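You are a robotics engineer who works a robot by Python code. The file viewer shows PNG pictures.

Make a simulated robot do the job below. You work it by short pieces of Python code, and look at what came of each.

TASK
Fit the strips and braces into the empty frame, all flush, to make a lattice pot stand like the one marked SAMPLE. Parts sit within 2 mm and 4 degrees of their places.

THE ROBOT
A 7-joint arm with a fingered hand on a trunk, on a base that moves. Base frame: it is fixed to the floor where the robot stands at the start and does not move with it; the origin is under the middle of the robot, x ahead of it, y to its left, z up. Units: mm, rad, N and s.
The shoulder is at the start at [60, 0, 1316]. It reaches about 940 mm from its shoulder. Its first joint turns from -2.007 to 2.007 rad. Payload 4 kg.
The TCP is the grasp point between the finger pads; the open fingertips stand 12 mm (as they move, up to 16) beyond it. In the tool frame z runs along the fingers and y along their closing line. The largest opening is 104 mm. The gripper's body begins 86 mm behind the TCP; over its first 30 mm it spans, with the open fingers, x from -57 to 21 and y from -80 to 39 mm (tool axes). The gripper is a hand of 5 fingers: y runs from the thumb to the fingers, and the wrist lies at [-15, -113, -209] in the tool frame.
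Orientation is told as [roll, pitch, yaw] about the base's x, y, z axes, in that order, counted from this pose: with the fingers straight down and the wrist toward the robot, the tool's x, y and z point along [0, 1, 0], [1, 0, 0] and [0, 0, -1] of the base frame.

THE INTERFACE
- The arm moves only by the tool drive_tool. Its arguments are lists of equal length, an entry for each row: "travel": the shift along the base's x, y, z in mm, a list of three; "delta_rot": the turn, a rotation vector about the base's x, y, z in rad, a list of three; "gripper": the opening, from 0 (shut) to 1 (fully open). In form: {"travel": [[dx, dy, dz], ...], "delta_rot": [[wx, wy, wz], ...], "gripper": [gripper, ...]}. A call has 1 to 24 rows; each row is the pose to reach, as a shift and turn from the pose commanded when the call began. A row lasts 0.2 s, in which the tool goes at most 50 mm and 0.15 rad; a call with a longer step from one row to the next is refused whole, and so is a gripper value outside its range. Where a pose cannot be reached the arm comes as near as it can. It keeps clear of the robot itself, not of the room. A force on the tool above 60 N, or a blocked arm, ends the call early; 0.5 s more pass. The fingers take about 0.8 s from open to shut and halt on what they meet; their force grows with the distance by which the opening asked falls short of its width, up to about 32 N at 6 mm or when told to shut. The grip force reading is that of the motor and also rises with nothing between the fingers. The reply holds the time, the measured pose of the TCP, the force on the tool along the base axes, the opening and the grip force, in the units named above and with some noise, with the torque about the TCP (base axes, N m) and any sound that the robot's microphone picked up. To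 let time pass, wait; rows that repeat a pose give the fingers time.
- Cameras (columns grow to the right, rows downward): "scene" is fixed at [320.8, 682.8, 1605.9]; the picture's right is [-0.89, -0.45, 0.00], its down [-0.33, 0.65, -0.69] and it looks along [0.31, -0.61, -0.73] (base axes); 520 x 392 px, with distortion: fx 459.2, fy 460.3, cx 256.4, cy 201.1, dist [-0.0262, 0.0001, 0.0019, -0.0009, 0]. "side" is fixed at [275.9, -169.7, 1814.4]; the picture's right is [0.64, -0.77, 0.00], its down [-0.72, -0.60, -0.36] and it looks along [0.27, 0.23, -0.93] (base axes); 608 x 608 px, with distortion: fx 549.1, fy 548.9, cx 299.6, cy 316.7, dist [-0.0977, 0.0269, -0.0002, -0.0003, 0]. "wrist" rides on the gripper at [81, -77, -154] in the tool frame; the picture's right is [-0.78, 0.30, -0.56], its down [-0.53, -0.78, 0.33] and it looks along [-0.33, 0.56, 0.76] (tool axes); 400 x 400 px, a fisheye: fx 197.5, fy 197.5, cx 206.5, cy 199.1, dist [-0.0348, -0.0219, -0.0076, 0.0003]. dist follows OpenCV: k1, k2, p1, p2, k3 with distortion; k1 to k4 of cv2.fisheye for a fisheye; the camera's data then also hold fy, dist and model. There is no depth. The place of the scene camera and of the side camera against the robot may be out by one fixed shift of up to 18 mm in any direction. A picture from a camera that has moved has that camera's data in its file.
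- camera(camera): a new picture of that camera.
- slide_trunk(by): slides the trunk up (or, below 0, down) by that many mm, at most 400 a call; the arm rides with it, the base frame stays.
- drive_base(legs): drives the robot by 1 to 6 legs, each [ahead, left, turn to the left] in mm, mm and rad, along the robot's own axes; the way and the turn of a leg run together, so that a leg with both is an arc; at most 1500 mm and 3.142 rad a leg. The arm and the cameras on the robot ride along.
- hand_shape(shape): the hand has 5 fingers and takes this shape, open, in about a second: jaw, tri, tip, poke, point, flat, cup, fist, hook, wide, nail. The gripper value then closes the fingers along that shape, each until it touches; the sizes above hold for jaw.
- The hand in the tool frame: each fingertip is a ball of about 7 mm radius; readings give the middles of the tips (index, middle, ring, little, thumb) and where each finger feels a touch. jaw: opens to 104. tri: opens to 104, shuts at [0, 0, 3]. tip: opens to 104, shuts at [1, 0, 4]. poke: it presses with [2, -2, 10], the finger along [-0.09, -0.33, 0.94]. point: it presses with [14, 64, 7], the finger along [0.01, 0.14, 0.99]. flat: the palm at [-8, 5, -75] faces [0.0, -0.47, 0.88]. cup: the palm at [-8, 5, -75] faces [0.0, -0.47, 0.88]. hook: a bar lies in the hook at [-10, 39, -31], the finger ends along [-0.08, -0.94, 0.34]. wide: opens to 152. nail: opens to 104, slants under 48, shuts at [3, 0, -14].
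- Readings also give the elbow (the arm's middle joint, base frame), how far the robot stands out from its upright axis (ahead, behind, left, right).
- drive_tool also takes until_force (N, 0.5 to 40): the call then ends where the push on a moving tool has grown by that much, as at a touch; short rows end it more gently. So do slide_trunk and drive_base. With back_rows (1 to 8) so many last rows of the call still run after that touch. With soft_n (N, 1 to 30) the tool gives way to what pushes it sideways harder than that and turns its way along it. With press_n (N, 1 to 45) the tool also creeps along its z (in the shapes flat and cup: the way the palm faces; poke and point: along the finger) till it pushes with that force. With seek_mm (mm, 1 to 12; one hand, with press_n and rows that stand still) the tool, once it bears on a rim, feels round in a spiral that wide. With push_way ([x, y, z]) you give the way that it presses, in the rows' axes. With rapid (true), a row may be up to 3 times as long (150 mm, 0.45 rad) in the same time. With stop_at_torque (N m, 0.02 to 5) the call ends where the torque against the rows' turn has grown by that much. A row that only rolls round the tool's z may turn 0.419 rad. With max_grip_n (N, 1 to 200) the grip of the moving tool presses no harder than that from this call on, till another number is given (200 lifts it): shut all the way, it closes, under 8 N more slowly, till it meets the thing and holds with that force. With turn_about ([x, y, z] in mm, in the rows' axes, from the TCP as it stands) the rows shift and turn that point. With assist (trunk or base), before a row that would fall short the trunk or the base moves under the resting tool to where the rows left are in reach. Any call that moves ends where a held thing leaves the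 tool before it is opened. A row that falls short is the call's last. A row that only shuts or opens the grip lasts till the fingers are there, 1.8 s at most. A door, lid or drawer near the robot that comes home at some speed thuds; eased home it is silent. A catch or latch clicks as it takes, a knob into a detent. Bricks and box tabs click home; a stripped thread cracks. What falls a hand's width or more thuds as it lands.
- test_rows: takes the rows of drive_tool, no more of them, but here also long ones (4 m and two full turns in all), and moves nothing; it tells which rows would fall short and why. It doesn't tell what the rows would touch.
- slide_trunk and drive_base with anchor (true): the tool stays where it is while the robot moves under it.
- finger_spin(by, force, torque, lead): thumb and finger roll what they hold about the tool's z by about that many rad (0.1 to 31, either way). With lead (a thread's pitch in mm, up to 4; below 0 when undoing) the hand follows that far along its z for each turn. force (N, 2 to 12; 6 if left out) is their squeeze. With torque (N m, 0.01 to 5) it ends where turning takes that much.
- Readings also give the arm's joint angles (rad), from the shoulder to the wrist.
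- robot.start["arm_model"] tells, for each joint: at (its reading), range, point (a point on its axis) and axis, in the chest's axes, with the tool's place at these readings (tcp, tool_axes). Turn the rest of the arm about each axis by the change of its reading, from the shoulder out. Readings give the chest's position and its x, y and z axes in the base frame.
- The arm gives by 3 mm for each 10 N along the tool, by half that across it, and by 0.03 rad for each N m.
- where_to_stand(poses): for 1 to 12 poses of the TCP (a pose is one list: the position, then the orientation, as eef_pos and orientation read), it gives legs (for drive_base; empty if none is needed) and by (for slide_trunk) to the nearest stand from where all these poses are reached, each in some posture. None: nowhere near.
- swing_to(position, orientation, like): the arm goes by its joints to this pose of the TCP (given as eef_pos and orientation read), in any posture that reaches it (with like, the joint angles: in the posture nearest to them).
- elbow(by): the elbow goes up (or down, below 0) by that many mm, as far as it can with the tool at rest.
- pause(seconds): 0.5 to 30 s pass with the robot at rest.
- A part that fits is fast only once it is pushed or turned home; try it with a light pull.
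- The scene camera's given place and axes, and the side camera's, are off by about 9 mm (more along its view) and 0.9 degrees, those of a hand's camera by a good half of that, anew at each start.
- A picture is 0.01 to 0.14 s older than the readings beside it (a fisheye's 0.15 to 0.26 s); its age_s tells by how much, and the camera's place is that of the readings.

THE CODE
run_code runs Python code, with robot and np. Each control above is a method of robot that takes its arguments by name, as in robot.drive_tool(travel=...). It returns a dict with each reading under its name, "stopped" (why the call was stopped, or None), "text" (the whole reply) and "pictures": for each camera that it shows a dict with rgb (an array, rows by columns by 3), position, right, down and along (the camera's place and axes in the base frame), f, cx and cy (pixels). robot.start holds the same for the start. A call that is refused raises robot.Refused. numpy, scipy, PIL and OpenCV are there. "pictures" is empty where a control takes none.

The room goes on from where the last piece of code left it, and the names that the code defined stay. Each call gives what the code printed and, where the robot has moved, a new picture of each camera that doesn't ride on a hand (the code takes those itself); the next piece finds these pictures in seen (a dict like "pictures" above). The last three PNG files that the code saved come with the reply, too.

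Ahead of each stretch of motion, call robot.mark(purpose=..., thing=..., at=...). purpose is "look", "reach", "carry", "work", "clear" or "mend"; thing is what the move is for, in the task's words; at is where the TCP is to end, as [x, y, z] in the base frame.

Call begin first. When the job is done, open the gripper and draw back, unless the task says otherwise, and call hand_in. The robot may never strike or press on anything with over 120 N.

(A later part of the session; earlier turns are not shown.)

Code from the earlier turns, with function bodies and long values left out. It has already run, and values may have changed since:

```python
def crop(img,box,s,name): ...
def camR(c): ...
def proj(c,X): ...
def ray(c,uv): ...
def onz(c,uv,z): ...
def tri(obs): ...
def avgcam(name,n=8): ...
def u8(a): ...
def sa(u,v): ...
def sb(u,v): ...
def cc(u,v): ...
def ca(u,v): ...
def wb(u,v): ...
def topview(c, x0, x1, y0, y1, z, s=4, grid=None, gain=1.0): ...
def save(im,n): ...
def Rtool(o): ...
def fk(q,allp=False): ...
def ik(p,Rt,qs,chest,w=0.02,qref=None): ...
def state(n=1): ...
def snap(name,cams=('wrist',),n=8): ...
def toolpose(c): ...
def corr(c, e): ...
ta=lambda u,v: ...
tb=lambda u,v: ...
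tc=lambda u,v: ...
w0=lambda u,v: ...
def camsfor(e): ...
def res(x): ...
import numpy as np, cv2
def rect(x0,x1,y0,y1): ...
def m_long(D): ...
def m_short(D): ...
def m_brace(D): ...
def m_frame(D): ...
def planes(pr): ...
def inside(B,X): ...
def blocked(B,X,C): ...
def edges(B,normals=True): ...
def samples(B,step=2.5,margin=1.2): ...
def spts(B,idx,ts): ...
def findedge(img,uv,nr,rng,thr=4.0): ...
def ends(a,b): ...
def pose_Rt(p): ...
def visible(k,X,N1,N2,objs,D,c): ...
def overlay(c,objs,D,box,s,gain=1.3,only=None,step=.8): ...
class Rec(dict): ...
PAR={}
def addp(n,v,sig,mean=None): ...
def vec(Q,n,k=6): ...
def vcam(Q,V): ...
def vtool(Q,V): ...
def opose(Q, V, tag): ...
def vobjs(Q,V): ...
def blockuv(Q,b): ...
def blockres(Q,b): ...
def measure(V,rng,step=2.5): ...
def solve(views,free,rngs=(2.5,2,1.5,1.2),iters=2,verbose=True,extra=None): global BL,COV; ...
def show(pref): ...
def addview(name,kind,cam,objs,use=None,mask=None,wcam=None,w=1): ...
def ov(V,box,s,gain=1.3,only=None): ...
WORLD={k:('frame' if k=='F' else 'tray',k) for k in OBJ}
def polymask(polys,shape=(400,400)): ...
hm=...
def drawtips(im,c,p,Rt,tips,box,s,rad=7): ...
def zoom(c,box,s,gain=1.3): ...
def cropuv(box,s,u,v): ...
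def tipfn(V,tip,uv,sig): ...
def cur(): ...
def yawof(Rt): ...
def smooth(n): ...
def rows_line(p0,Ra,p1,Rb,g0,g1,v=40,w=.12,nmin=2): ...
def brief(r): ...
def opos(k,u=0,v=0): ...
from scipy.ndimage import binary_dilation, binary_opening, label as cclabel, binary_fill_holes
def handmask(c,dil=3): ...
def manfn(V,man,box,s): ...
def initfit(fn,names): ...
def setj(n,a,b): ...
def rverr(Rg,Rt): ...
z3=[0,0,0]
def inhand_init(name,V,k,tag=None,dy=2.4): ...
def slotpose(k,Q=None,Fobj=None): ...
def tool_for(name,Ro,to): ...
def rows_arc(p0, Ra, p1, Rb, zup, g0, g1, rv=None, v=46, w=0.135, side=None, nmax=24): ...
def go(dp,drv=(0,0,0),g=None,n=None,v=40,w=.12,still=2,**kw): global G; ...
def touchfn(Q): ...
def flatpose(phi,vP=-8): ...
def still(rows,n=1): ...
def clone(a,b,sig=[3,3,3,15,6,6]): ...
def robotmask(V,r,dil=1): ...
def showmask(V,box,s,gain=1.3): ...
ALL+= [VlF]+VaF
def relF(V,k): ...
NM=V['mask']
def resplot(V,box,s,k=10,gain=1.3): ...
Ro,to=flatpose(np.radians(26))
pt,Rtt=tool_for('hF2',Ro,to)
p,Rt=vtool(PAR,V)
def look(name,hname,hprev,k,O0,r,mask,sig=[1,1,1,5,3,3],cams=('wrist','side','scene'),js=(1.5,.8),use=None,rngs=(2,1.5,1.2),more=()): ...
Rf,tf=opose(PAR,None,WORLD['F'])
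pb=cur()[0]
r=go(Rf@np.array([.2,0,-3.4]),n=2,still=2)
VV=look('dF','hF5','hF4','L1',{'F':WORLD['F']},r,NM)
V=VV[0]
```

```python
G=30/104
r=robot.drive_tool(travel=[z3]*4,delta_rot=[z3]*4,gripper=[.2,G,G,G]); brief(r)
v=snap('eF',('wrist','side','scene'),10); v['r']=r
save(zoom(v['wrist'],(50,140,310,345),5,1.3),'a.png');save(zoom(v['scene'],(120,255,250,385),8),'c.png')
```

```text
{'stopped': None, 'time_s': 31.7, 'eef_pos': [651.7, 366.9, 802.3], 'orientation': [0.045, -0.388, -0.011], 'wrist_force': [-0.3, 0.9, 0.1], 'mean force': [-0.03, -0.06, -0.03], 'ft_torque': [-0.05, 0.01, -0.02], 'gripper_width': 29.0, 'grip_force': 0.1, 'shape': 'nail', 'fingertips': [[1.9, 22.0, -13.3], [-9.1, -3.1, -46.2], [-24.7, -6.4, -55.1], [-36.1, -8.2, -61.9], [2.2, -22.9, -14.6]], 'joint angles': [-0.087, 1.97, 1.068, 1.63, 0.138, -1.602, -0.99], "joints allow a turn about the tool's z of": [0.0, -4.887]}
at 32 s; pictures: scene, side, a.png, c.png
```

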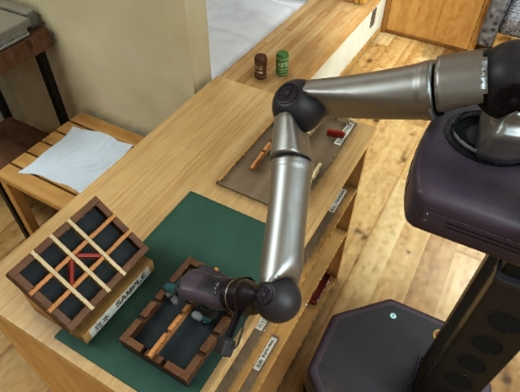

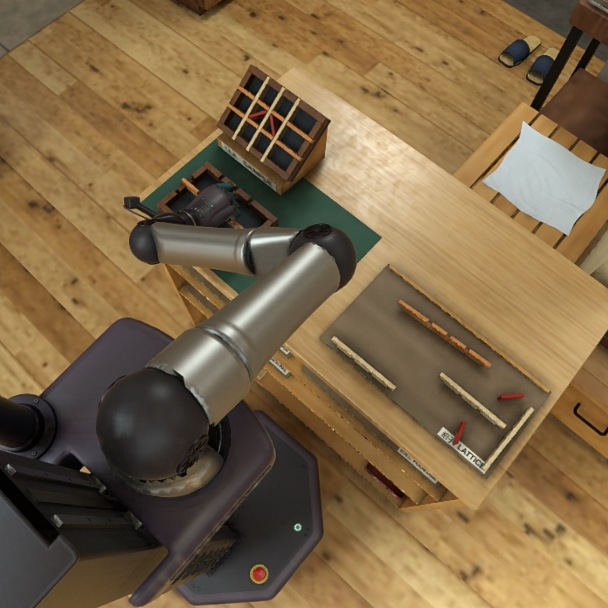

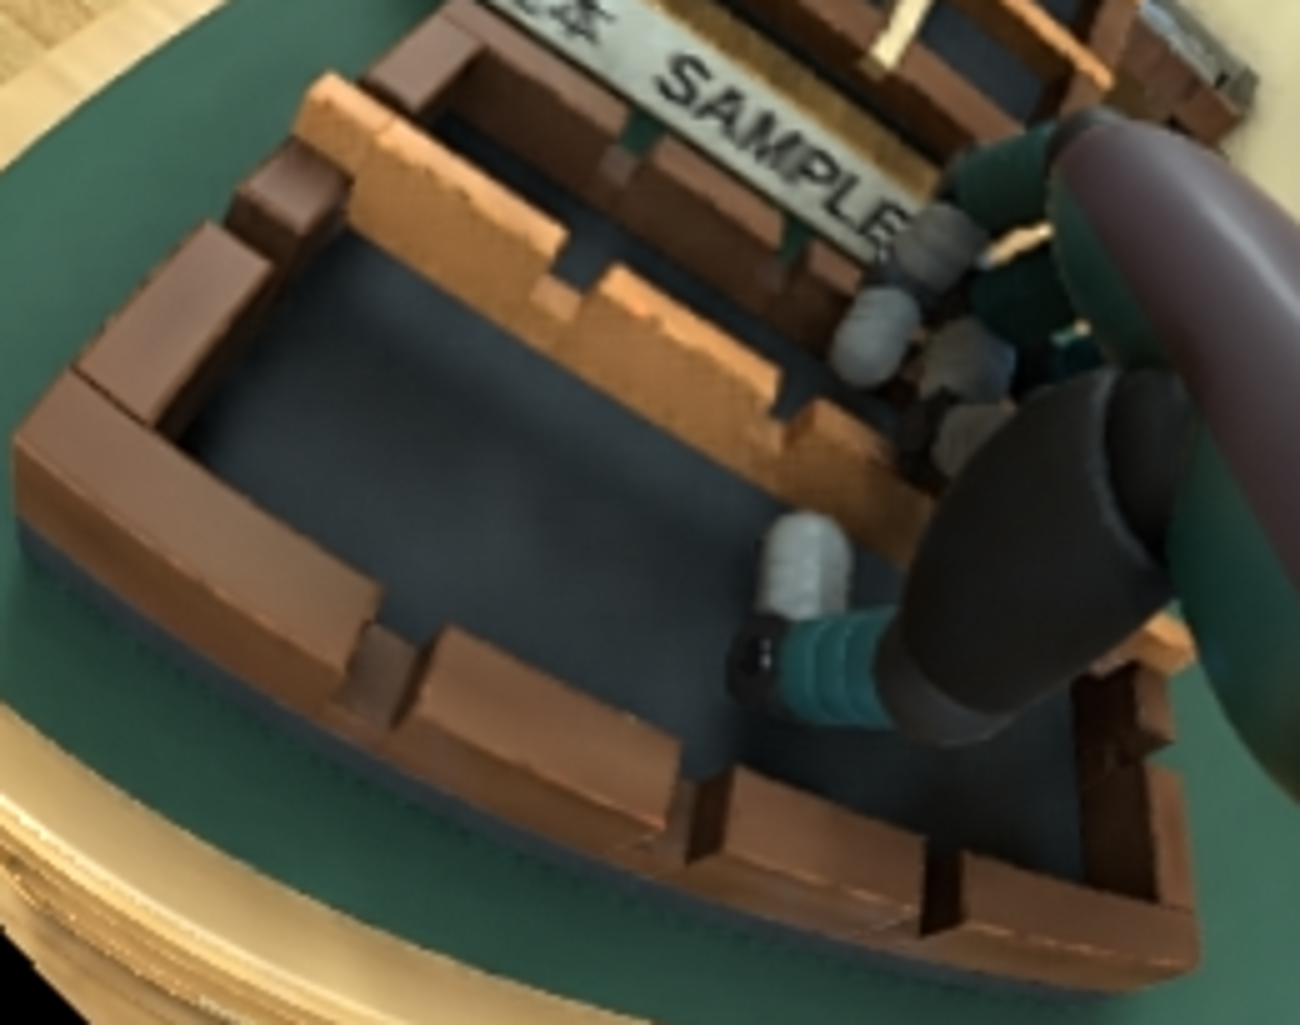

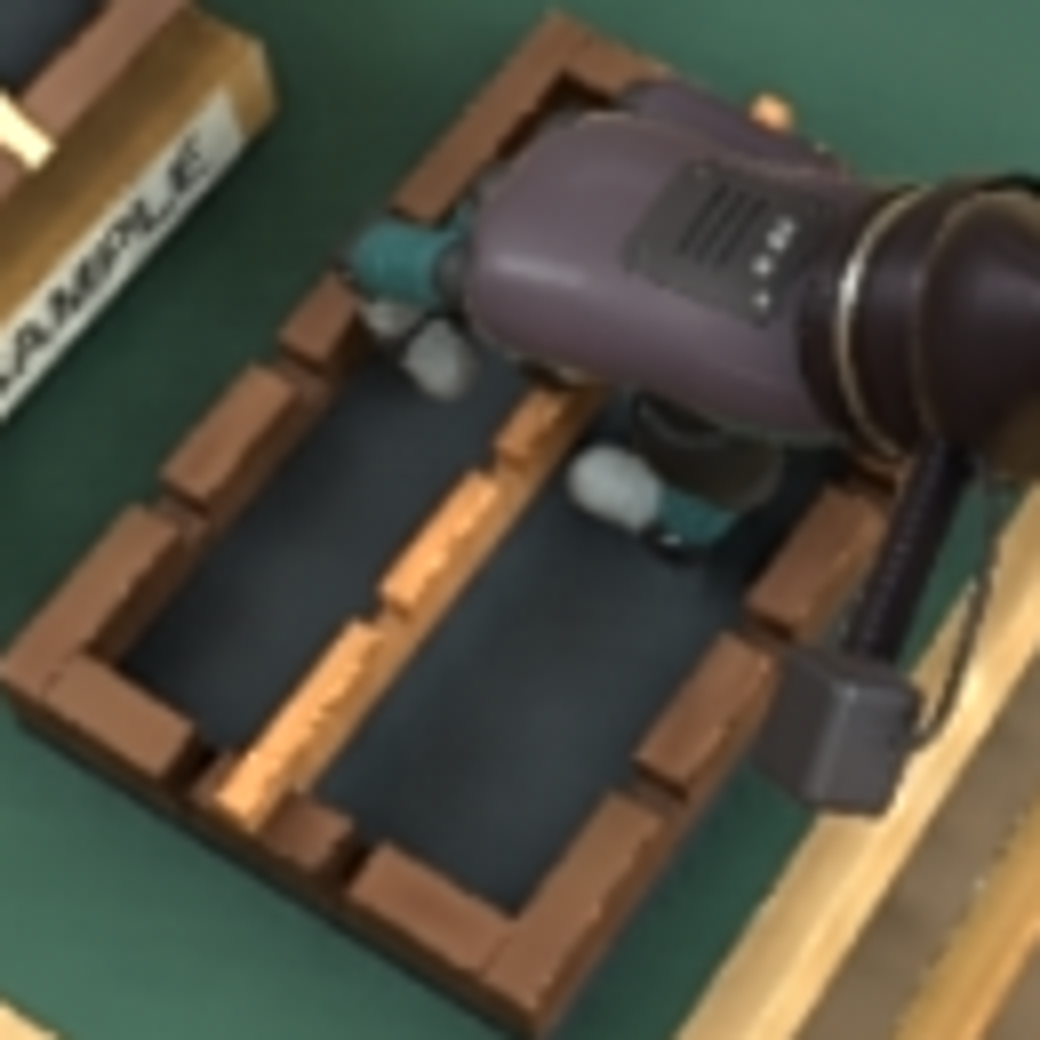

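```python
for i,x in enumerate([0,-4.6,9.6,0,0,0]): addp(f'uL1.{i}',x,[1,4,.3,1,.3,3][i])
O={'F':WORLD['F'],'L1':('in','uL1')}
V=addview('eF','wrist',v['wrist'],O,mask=binary_dilation(NM,iterations=4));setj('eF',1.5,.8);VV=[V]
for cn in('side','scene'):
    W=addview('eF',cn,v[cn],O,wcam=v['wrist']);W['mask']=robotmask(W,r);VV.append(W)
solve(VV,lambda n:n.startswith(('uL1.','j_eF.')),rngs=(3,2,1.5,1.2));show(lambda n:n.startswith(('uL1.','j_eF.')))
ALL+=VV
Ro,to=opose(PAR,V,O['L1']);Xg=to+Ro@np.array([-12,0,0]);Rg=Rtool([0,0,np.arctan2(Ro[1,0],Ro[0,0])-np.pi/2]);p,Rt=vtool(PAR,V)
robot.mark(purpose='mend',thing='long strip',at=[float(x) for x in Xg+[0,0,-5]])
tgt=Xg+[0,0,20];dp=tgt-p;rv=rverr(Rg,Rt);print(dp,rv)
sz=[.12,.38,.66,.86,.97,1];sr=[0,.08,.3,.6,.88,1]
r=robot.drive_tool(travel=[[float(dp[0]*b),float(dp[1]*b),float(dp[2]*a)] for a,b in zip(sz,sr)],delta_rot=[list(map(float,rv*b)) for b in sr],gripper=[G]*6)
r=robot.hand_shape(shape='tri');G=1;brief(r)
VV=look('fF',None,None,None,O,r,hm,cams=('wrist','scene'));V=VV[0]
p,Rt=vtool(PAR,V);print(Rt.T@(Xg-p),rverr(Rg,Rt))
save(ov(V,(50,140,310,345),5,1.3),'a.png')
```

```text
eF wrist 648 med px 0.22; eF side 372 med px 0.12; eF scene 535 med px 0.13; 
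uL1.0=0.44(0.20) uL1.1=-4.37(0.34) uL1.2=9.82(0.21) uL1.3=-0.29(0.87) uL1.4=-0.13(0.26) uL1.5=0.32(0.46) j_eF.0=0.22(1.04) j_eF.1=0.49(1.00) j_eF.2=-0.75(0.87) j_eF.3=-0.13(0.13) j_eF.4=-0.06(0.19) j_eF.5=0.01(0.20)
[-9.091 -6.901 38.159] [-0.032  0.392 -0.041]
{'stopped': None, 'time_s': 34.4, 'eef_pos': [642.6, 360.2, 839.7], 'orientation': [0.005, 0.002, -0.043], 'wrist_force': [0.0, 0.5, 1.1], 'ft_torque': [0.06, -0.01, 0.03], 'gripper_width': 96.9, 'grip_force': 0.0, 'shape': 'tri', 'fingertips': [[8.5, 58.3, 2.6], [-8.4, 51.6, 5.1], [-24.7, -6.4, -55.1], [-36.1, -8.2, -61.9], [0.8, -57.7, 1.9]], 'joint angles': [0.021, 1.89, 1.302, 1.686, 0.583, -1.518, -1.267]}
fF wrist 768 med px 0.22; fF scene 601 med px 0.14; 
j_fF.0=-0.33(1.19) j_fF.1=0.27(1.20) j_fF.2=0.27(0.84) j_fF.3=-0.03(0.24) j_fF.4=-0.93(0.27) j_fF.5=-0.11(0.22)
[ 0.026 -0.58  19.745] [-0.006 -0.    -0.003]
at 35 s; pictures: scene, side, a.png
```

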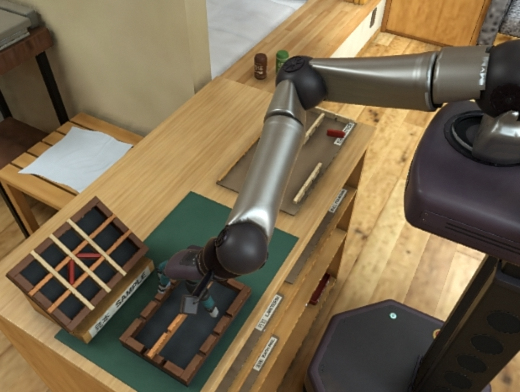

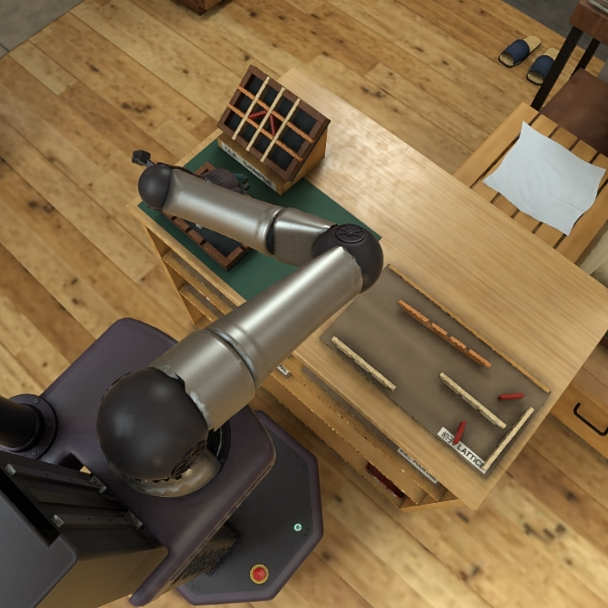

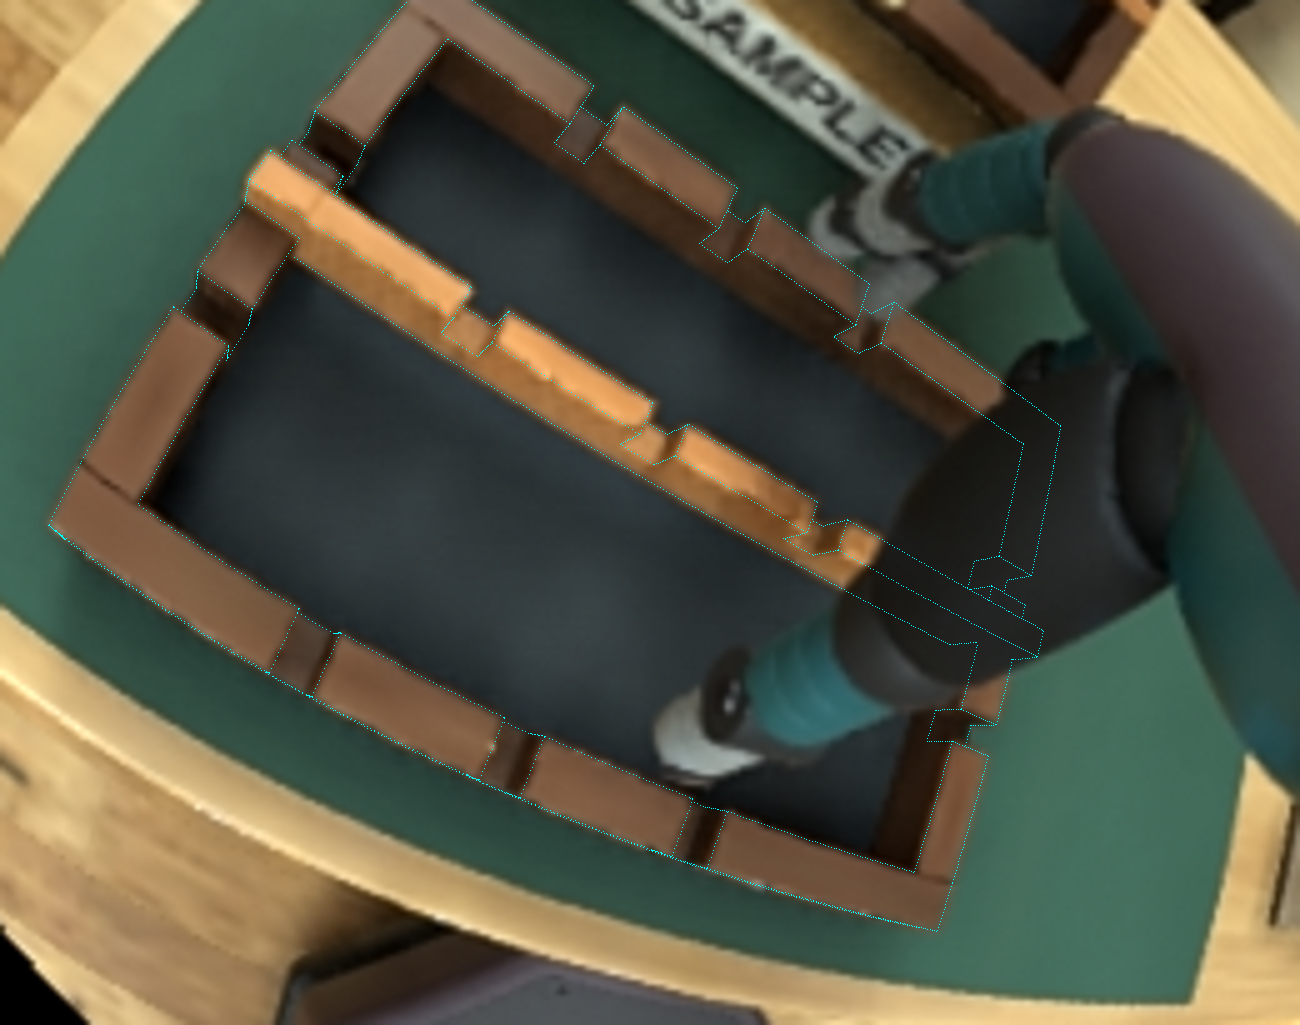

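```python
ALL+=VV
tgt=Xg-Rg@np.array([0,.5,-5.5]);dp=tgt-p;rv=rverr(Rg,Rt)
s=[.04,.14,.32,.6,.86,1,1];gs=[.78,.55,.35,.22,.17,.17,.17]
r=robot.drive_tool(travel=[list(map(float,dp*a)) for a in s],delta_rot=[list(map(float,rv*a)) for a in s],gripper=gs);G=.17;brief(r)
TM=binary_dilation(polymask([[(196,222),(200,203),(213,188),(228,172),(265,158),(280,158),(400,200),(400,400),(310,400),(305,298),(290,284),(283,268),(287,257),(283,255),(266,264),(238,275),(221,273),(216,266),(202,258),(195,247),(198,236),(206,232),(218,238),(226,243),(230,232),(222,230),(212,226),(203,224)]]),iterations=2)
VV=look('gU',None,None,None,O,r,TM,cams=('wrist','scene'));V=VV[0]
p,Rt=vtool(PAR,V);print(Rt.T@(Xg-p),rverr(Rg,Rt))
save(showmask(V,(50,140,310,345),5,1.3),'a.png')
```

```text
{'stopped': None, 'time_s': 36.6, 'eef_pos': [642.0, 360.4, 813.4], 'orientation': [-0.004, -0.001, -0.044], 'wrist_force': [0.0, 0.4, 0.1], 'ft_torque': [0.0, -0.02, 0.01], 'gripper_width': 19.2, 'grip_force': 0.0, 'shape': 'tri', 'fingertips': [[8.3, 13.8, 3.8], [-9.9, 14.4, 3.5], [-25.0, -6.7, -57.2], [-36.1, -7.8, -62.8], [1.5, -12.7, 2.2]], 'joint angles': [0.005, 1.932, 1.272, 1.639, 0.541, -1.491, -1.258], "joints allow a turn about the tool's z of": [0.349, -1.396]}
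gU wrist 690 med px 0.23; gU scene 564 med px 0.13; 
j_gU.0=-0.74(1.15) j_gU.1=-0.03(1.18) j_gU.2=1.11(0.81) j_gU.3=-0.07(0.20) j_gU.4=-0.51(0.23) j_gU.5=0.02(0.20)
[-0.209 -0.441 -5.641] [ 0.002  0.002 -0.003]
at 37 s; pictures: scene, side, a.png
```

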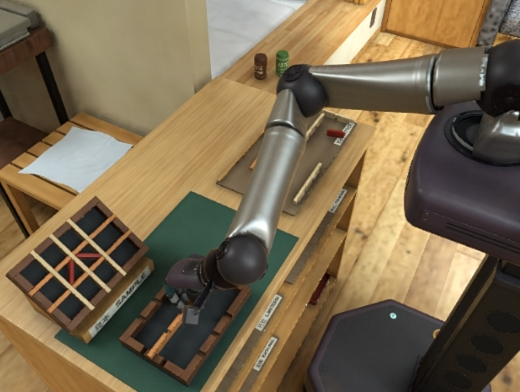

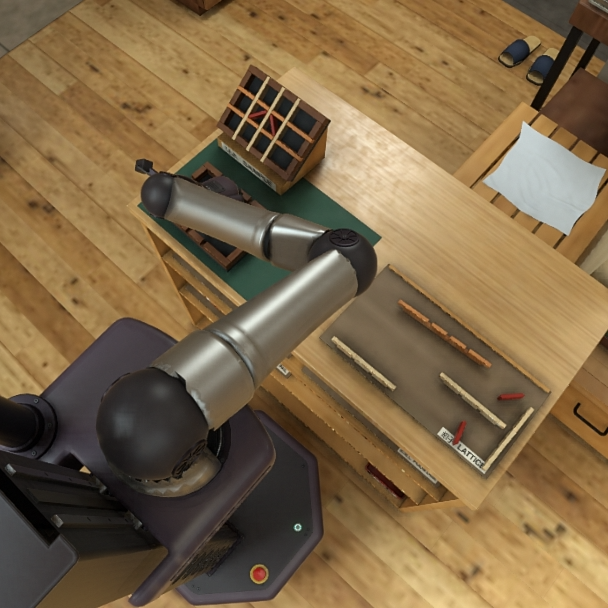

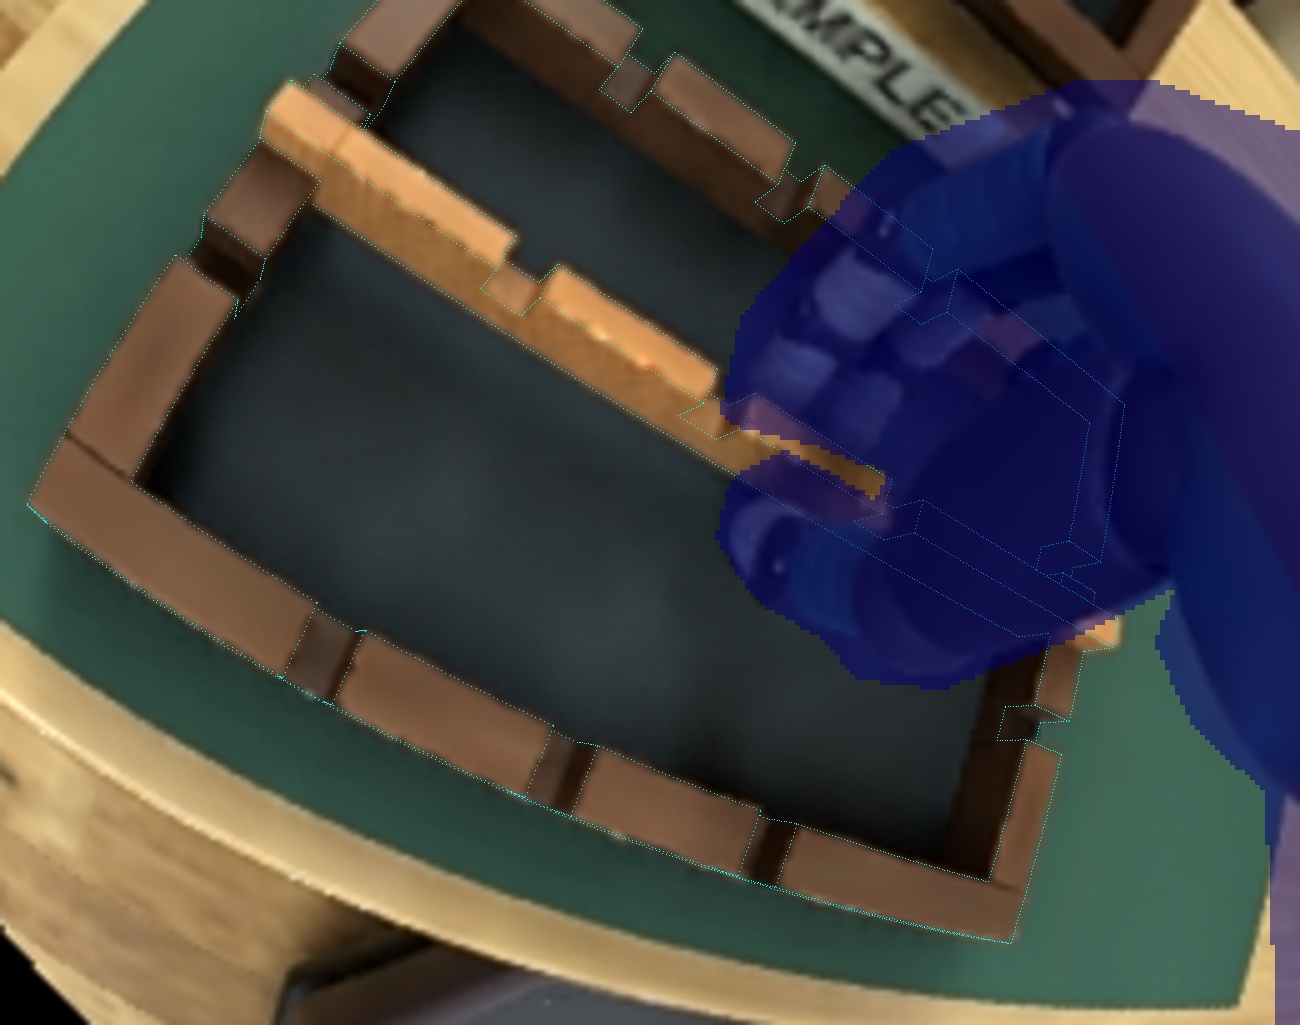

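```python
dpl=list(map(float,Rt@np.array([0,-.8,0])))
r=robot.drive_tool(travel=[dpl]*3,delta_rot=[z3]*3,gripper=[.12,0,0],max_grip_n=4);G=0;brief(r)
TM=binary_dilation(polymask([[(197,222),(200,203),(213,188),(228,172),(265,158),(280,158),(400,200),(400,400),(310,400),(305,298),(290,284),(283,268),(287,257),(283,255),(266,264),(238,275),(221,273),(216,266),(204,255),(198,244),(199,234),(206,230)]]),iterations=2)
x=inhand_init('hU0',V,'L1',O['L1'],dy=.8)
VV=look('cU','hU1','hU0','L1',O,r,TM,sig=[2,2,2,15,3,3]);V=VV[0]
print(relF(V,'L1'))
save(ov(V,(50,140,310,345),5,1.3),'a.png')
```

```text
{'stopped': None, 'time_s': 38.5, 'eef_pos': [640.4, 359.9, 814.0], 'orientation': [-0.004, -0.001, -0.044], 'wrist_force': [0.0, -0.6, 0.1], 'mean force': [0.14, 0.29, 0.2], 'ft_torque': [-0.07, -0.01, -0.01], 'gripper_width': 6.7, 'grip_force': 4.3, 'shape': 'tri', 'fingertips': [[9.3, 8.8, 4.6], [-8.7, 8.7, 4.0], [-24.6, -7.1, -59.2], [-35.9, -8.0, -64.8], [0.2, -11.3, 1.7]], 'touch': [[8.9, 4.8, 3.1], [-7.8, 3.6, 3.3], None, None, [-0.1, -4.7, 2.9]], 'joint angles': [0.005, 1.932, 1.271, 1.641, 0.541, -1.492, -1.257], "joints allow a turn about the tool's z of": [0.349, -1.396]}
cU wrist 688 med px 0.22; cU side 128 med px 0.12; cU scene 568 med px 0.14; 
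hU1.0=-0.30(0.37) hU1.1=11.90(0.22) hU1.2=6.11(0.59) hU1.3=3.42(1.47) hU1.4=0.58(0.61) hU1.5=155.43(0.39) j_cU.0=0.66(1.19) j_cU.1=-0.54(1.20) j_cU.2=-0.35(0.85) j_cU.3=0.79(0.21) j_cU.4=0.41(0.24) j_cU.5=0.99(0.21)
(array([ 0.53 , -3.327, 10.558]), array([ 0.032,  0.008, -0.01 ]))
at 39 s; pictures: scene, side, a.png
```

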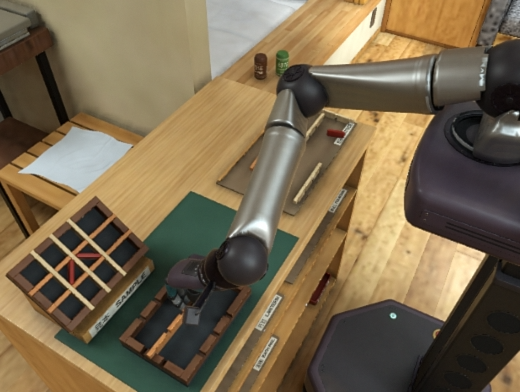

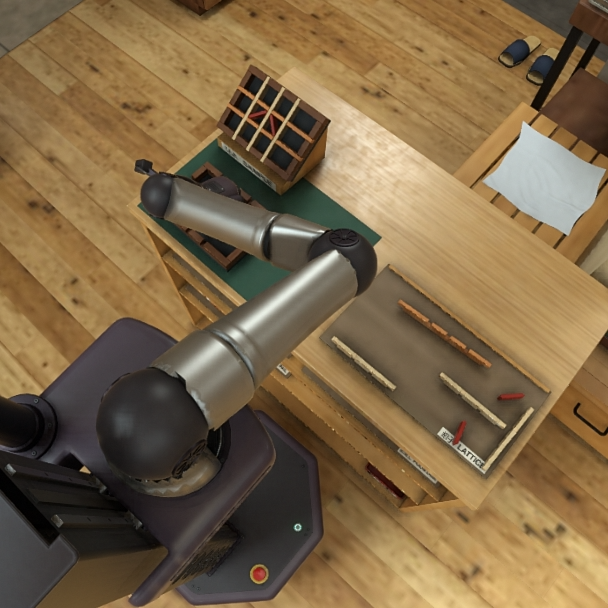

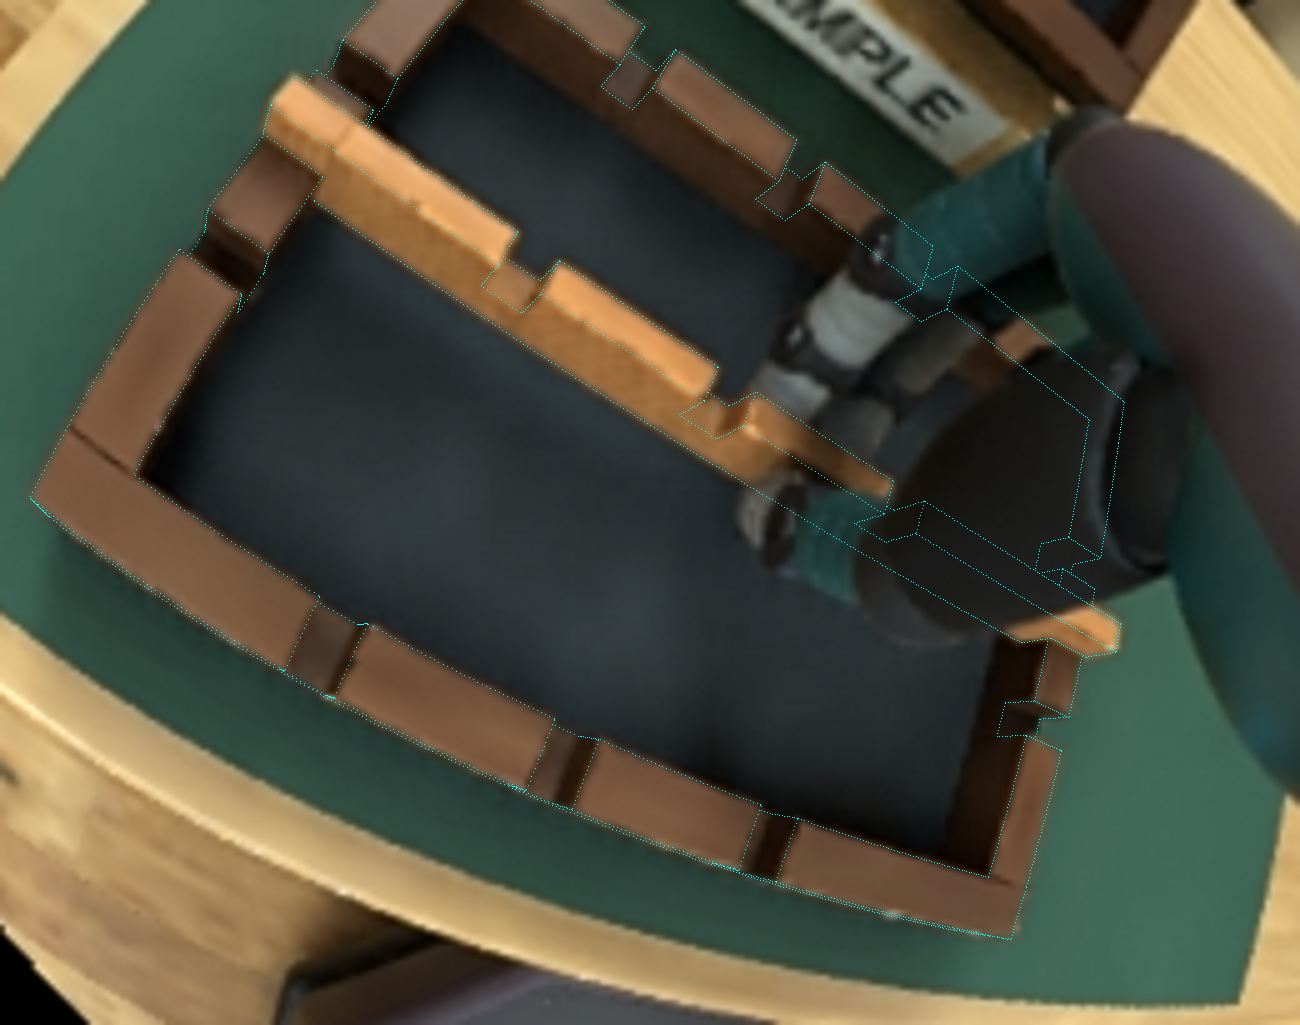

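```python
Ro,to=slotpose('L1');pt,Rtt=tool_for('hU1',Ro,to+[0,0,11.8]);p,Rt=vtool(PAR,V);dp=pt-p+Rf@np.array([.3,0,0]);rv=rverr(Rtt,Rt);print(dp,rv)
robot.mark(purpose='carry',thing='long strip',at=[float(x) for x in pt-[0,0,11.8]])
sh=[0,.2,.6,.92,1,1];sz=[1.3,1.6,1.4,1.1,1,1]
r=robot.drive_tool(travel=[[float(dp[0]*a),float(dp[1]*a),float(dp[2]*b)] for a,b in zip(sh,sz)],delta_rot=[list(map(float,rv*a)) for a in sh],gripper=[0]*6);brief(r)
VV=look('dU','hU2','hU1','L1',O,r,TM,sig=[2,2,2,15,3,3],rngs=(3,2,1.5,1.2));V=VV[0]
print(relF(V,'L1'))
save(ov(V,(50,140,310,345),5,1.3),'a.png');save(ov(VV[2],(110,235,270,392),7),'c.png')
```

```text
[18.958 -1.084  1.172] [ 0.006 -0.032  0.01 ]
{'stopped': None, 'time_s': 40.0, 'eef_pos': [660.7, 358.3, 814.9], 'orientation': [0.001, -0.027, -0.04], 'wrist_force': [0.0, 0.7, -0.7], 'ft_torque': [0.01, -0.01, 0.02], 'gripper_width': 5.5, 'grip_force': 3.2, 'shape': 'tri', 'fingertips': [[9.3, 8.8, 4.6], [-8.7, 8.7, 4.0], [-24.6, -5.3, -62.5], [-35.5, -5.5, -69.2], [-0.3, -11.0, 3.1]], 'touch': [[9.0, 3.7, 2.5], [-7.6, 2.7, 4.1], None, None, [0.2, -5.1, 2.4]], 'joint angles': [0.012, 1.916, 1.262, 1.614, 0.531, -1.457, -1.265], "joints allow a turn about the tool's z of": [0.524, -3.665]}
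dU wrist 675 med px 0.17; dU side 145 med px 0.13; dU scene 510 med px 0.15; 
hU2.0=-1.16(0.35) hU2.1=11.85(0.21) hU2.2=6.37(0.55) hU2.3=2.75(1.53) hU2.4=0.38(0.60) hU2.5=157.37(0.39) j_dU.0=0.57(1.16) j_dU.1=0.43(1.22) j_dU.2=3.43(0.77) j_dU.3=-0.75(0.21) j_dU.4=-0.80(0.23) j_dU.5=-0.74(0.19)
(array([  0.674, -18.981,  11.915]), array([0.001, 0.001, 0.016]))
at 40 s; pictures: scene, side, a.png, c.png
```

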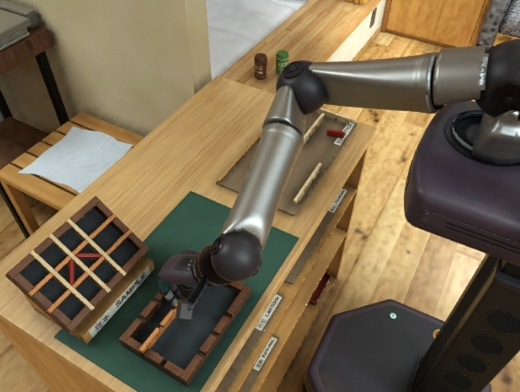

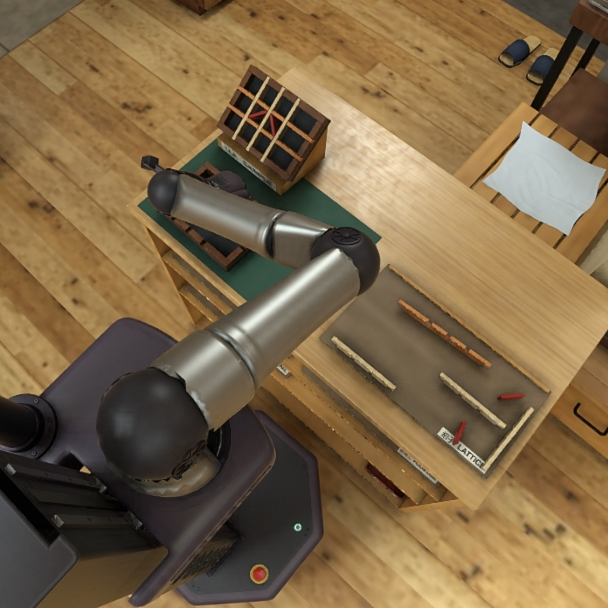

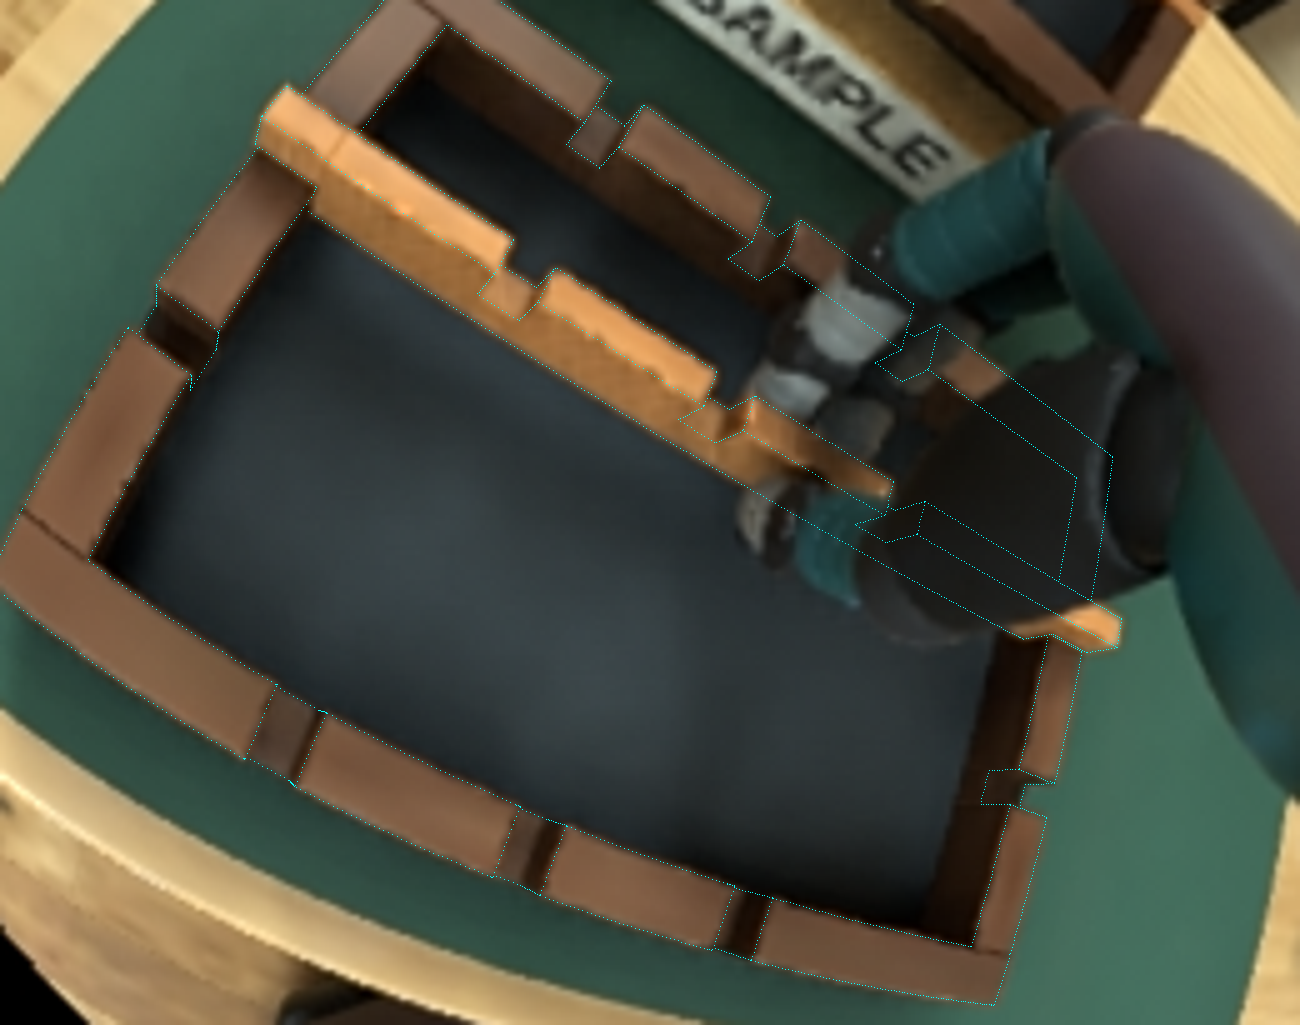

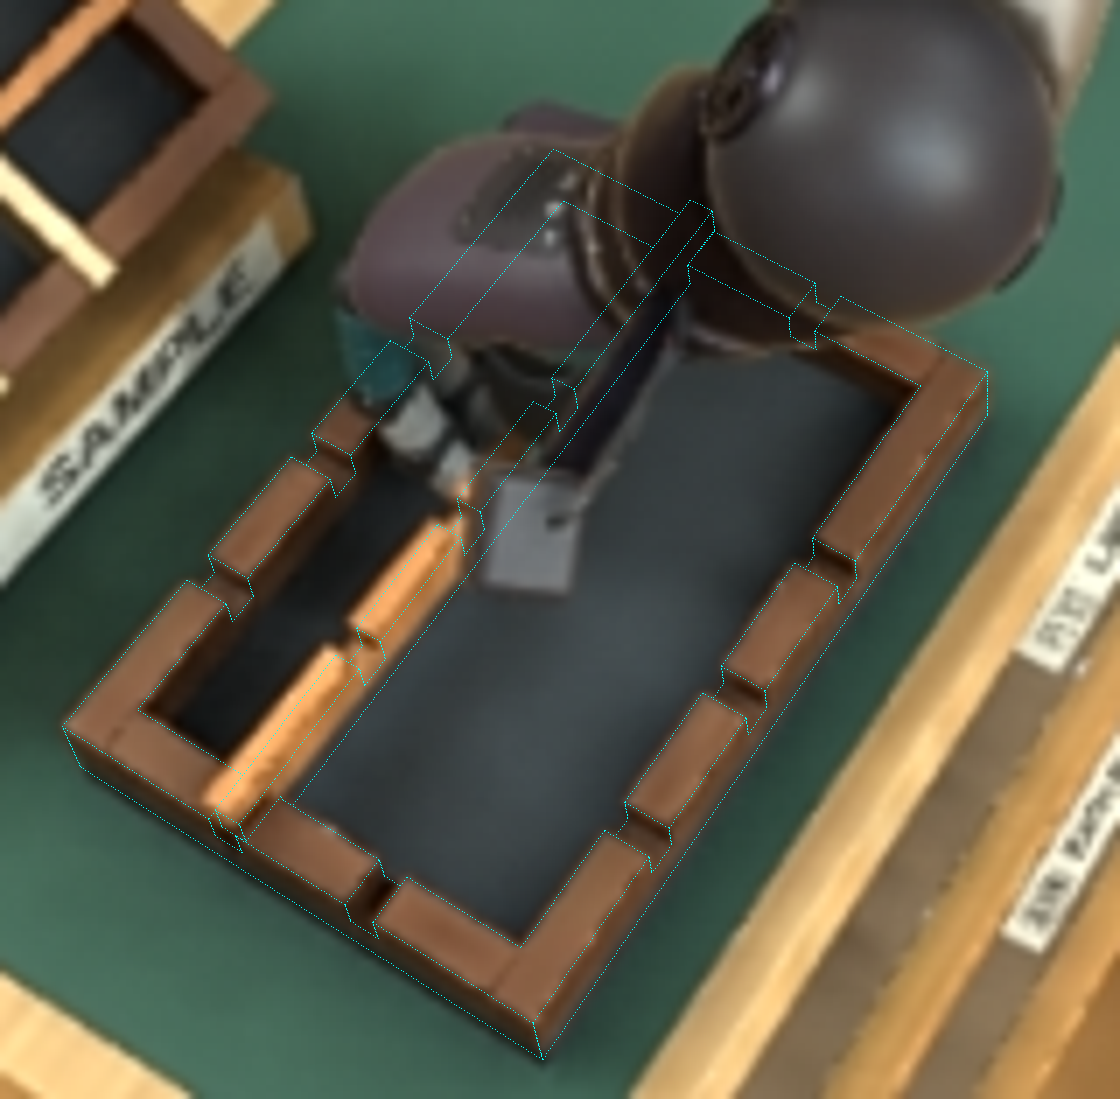

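```python
print(toolpose(V['cam'])[0],r['eef_pos'],V['cam']['age_s'],VV[2]['cam']['age_s'])
r=robot.pause(seconds=.5);brief(r)
VV=look('eU','hU3','hU2','L1',O,r,TM,sig=[2,2,2,15,3,3],rngs=(3,2,1.5,1.2));V=VV[0]
print(toolpose(V['cam'])[0],relF(V,'L1'))
save(ov(V,(50,140,310,345),5,1.3),'a.png');save(ov(VV[2],(110,235,270,392),7),'c.png')
```

```text
[658.712 359.223 816.199] [660.7, 358.3, 814.9] 0.216 0.063
{'stopped': None, 'time_s': 40.5, 'eef_pos': [660.8, 358.1, 815.0], 'orientation': [0.001, -0.029, -0.04], 'wrist_force': [-0.5, 0.0, -0.2], 'mean force': [-0.19, -0.14, 0.18], 'ft_torque': [-0.02, 0.02, 0.04], 'gripper_width': 5.5, 'grip_force': 4.0, 'shape': 'tri', 'fingertips': [[9.3, 8.8, 4.6], [-8.7, 8.7, 4.0], [-24.6, -5.3, -62.5], [-35.5, -5.5, -69.2], [-0.3, -11.0, 3.1]], 'touch': [[8.6, 2.4, 3.1], [-8.6, 2.5, 4.0], None, None, [0.4, -5.6, 3.0]], 'joint angles': [0.012, 1.916, 1.262, 1.614, 0.529, -1.459, -1.265]}
eU wrist 689 med px 0.18; eU side 145 med px 0.13; eU scene 580 med px 0.14; 
hU3.0=-1.03(0.33) hU3.1=11.83(0.20) hU3.2=6.40(0.52) hU3.3=1.44(1.43) hU3.4=0.10(0.59) hU3.5=155.19(0.37) j_eU.0=0.54(1.14) j_eU.1=-0.61(1.21) j_eU.2=0.75(0.74) j_eU.3=0.95(0.21) j_eU.4=-1.09(0.22) j_eU.5=-0.68(0.18)
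[658.822 359.1   816.372] (array([  0.114, -20.914,  12.261]), array([-0.013, -0.002, -0.01 ]))
at 40 s; pictures: scene, side, a.png, c.png
```

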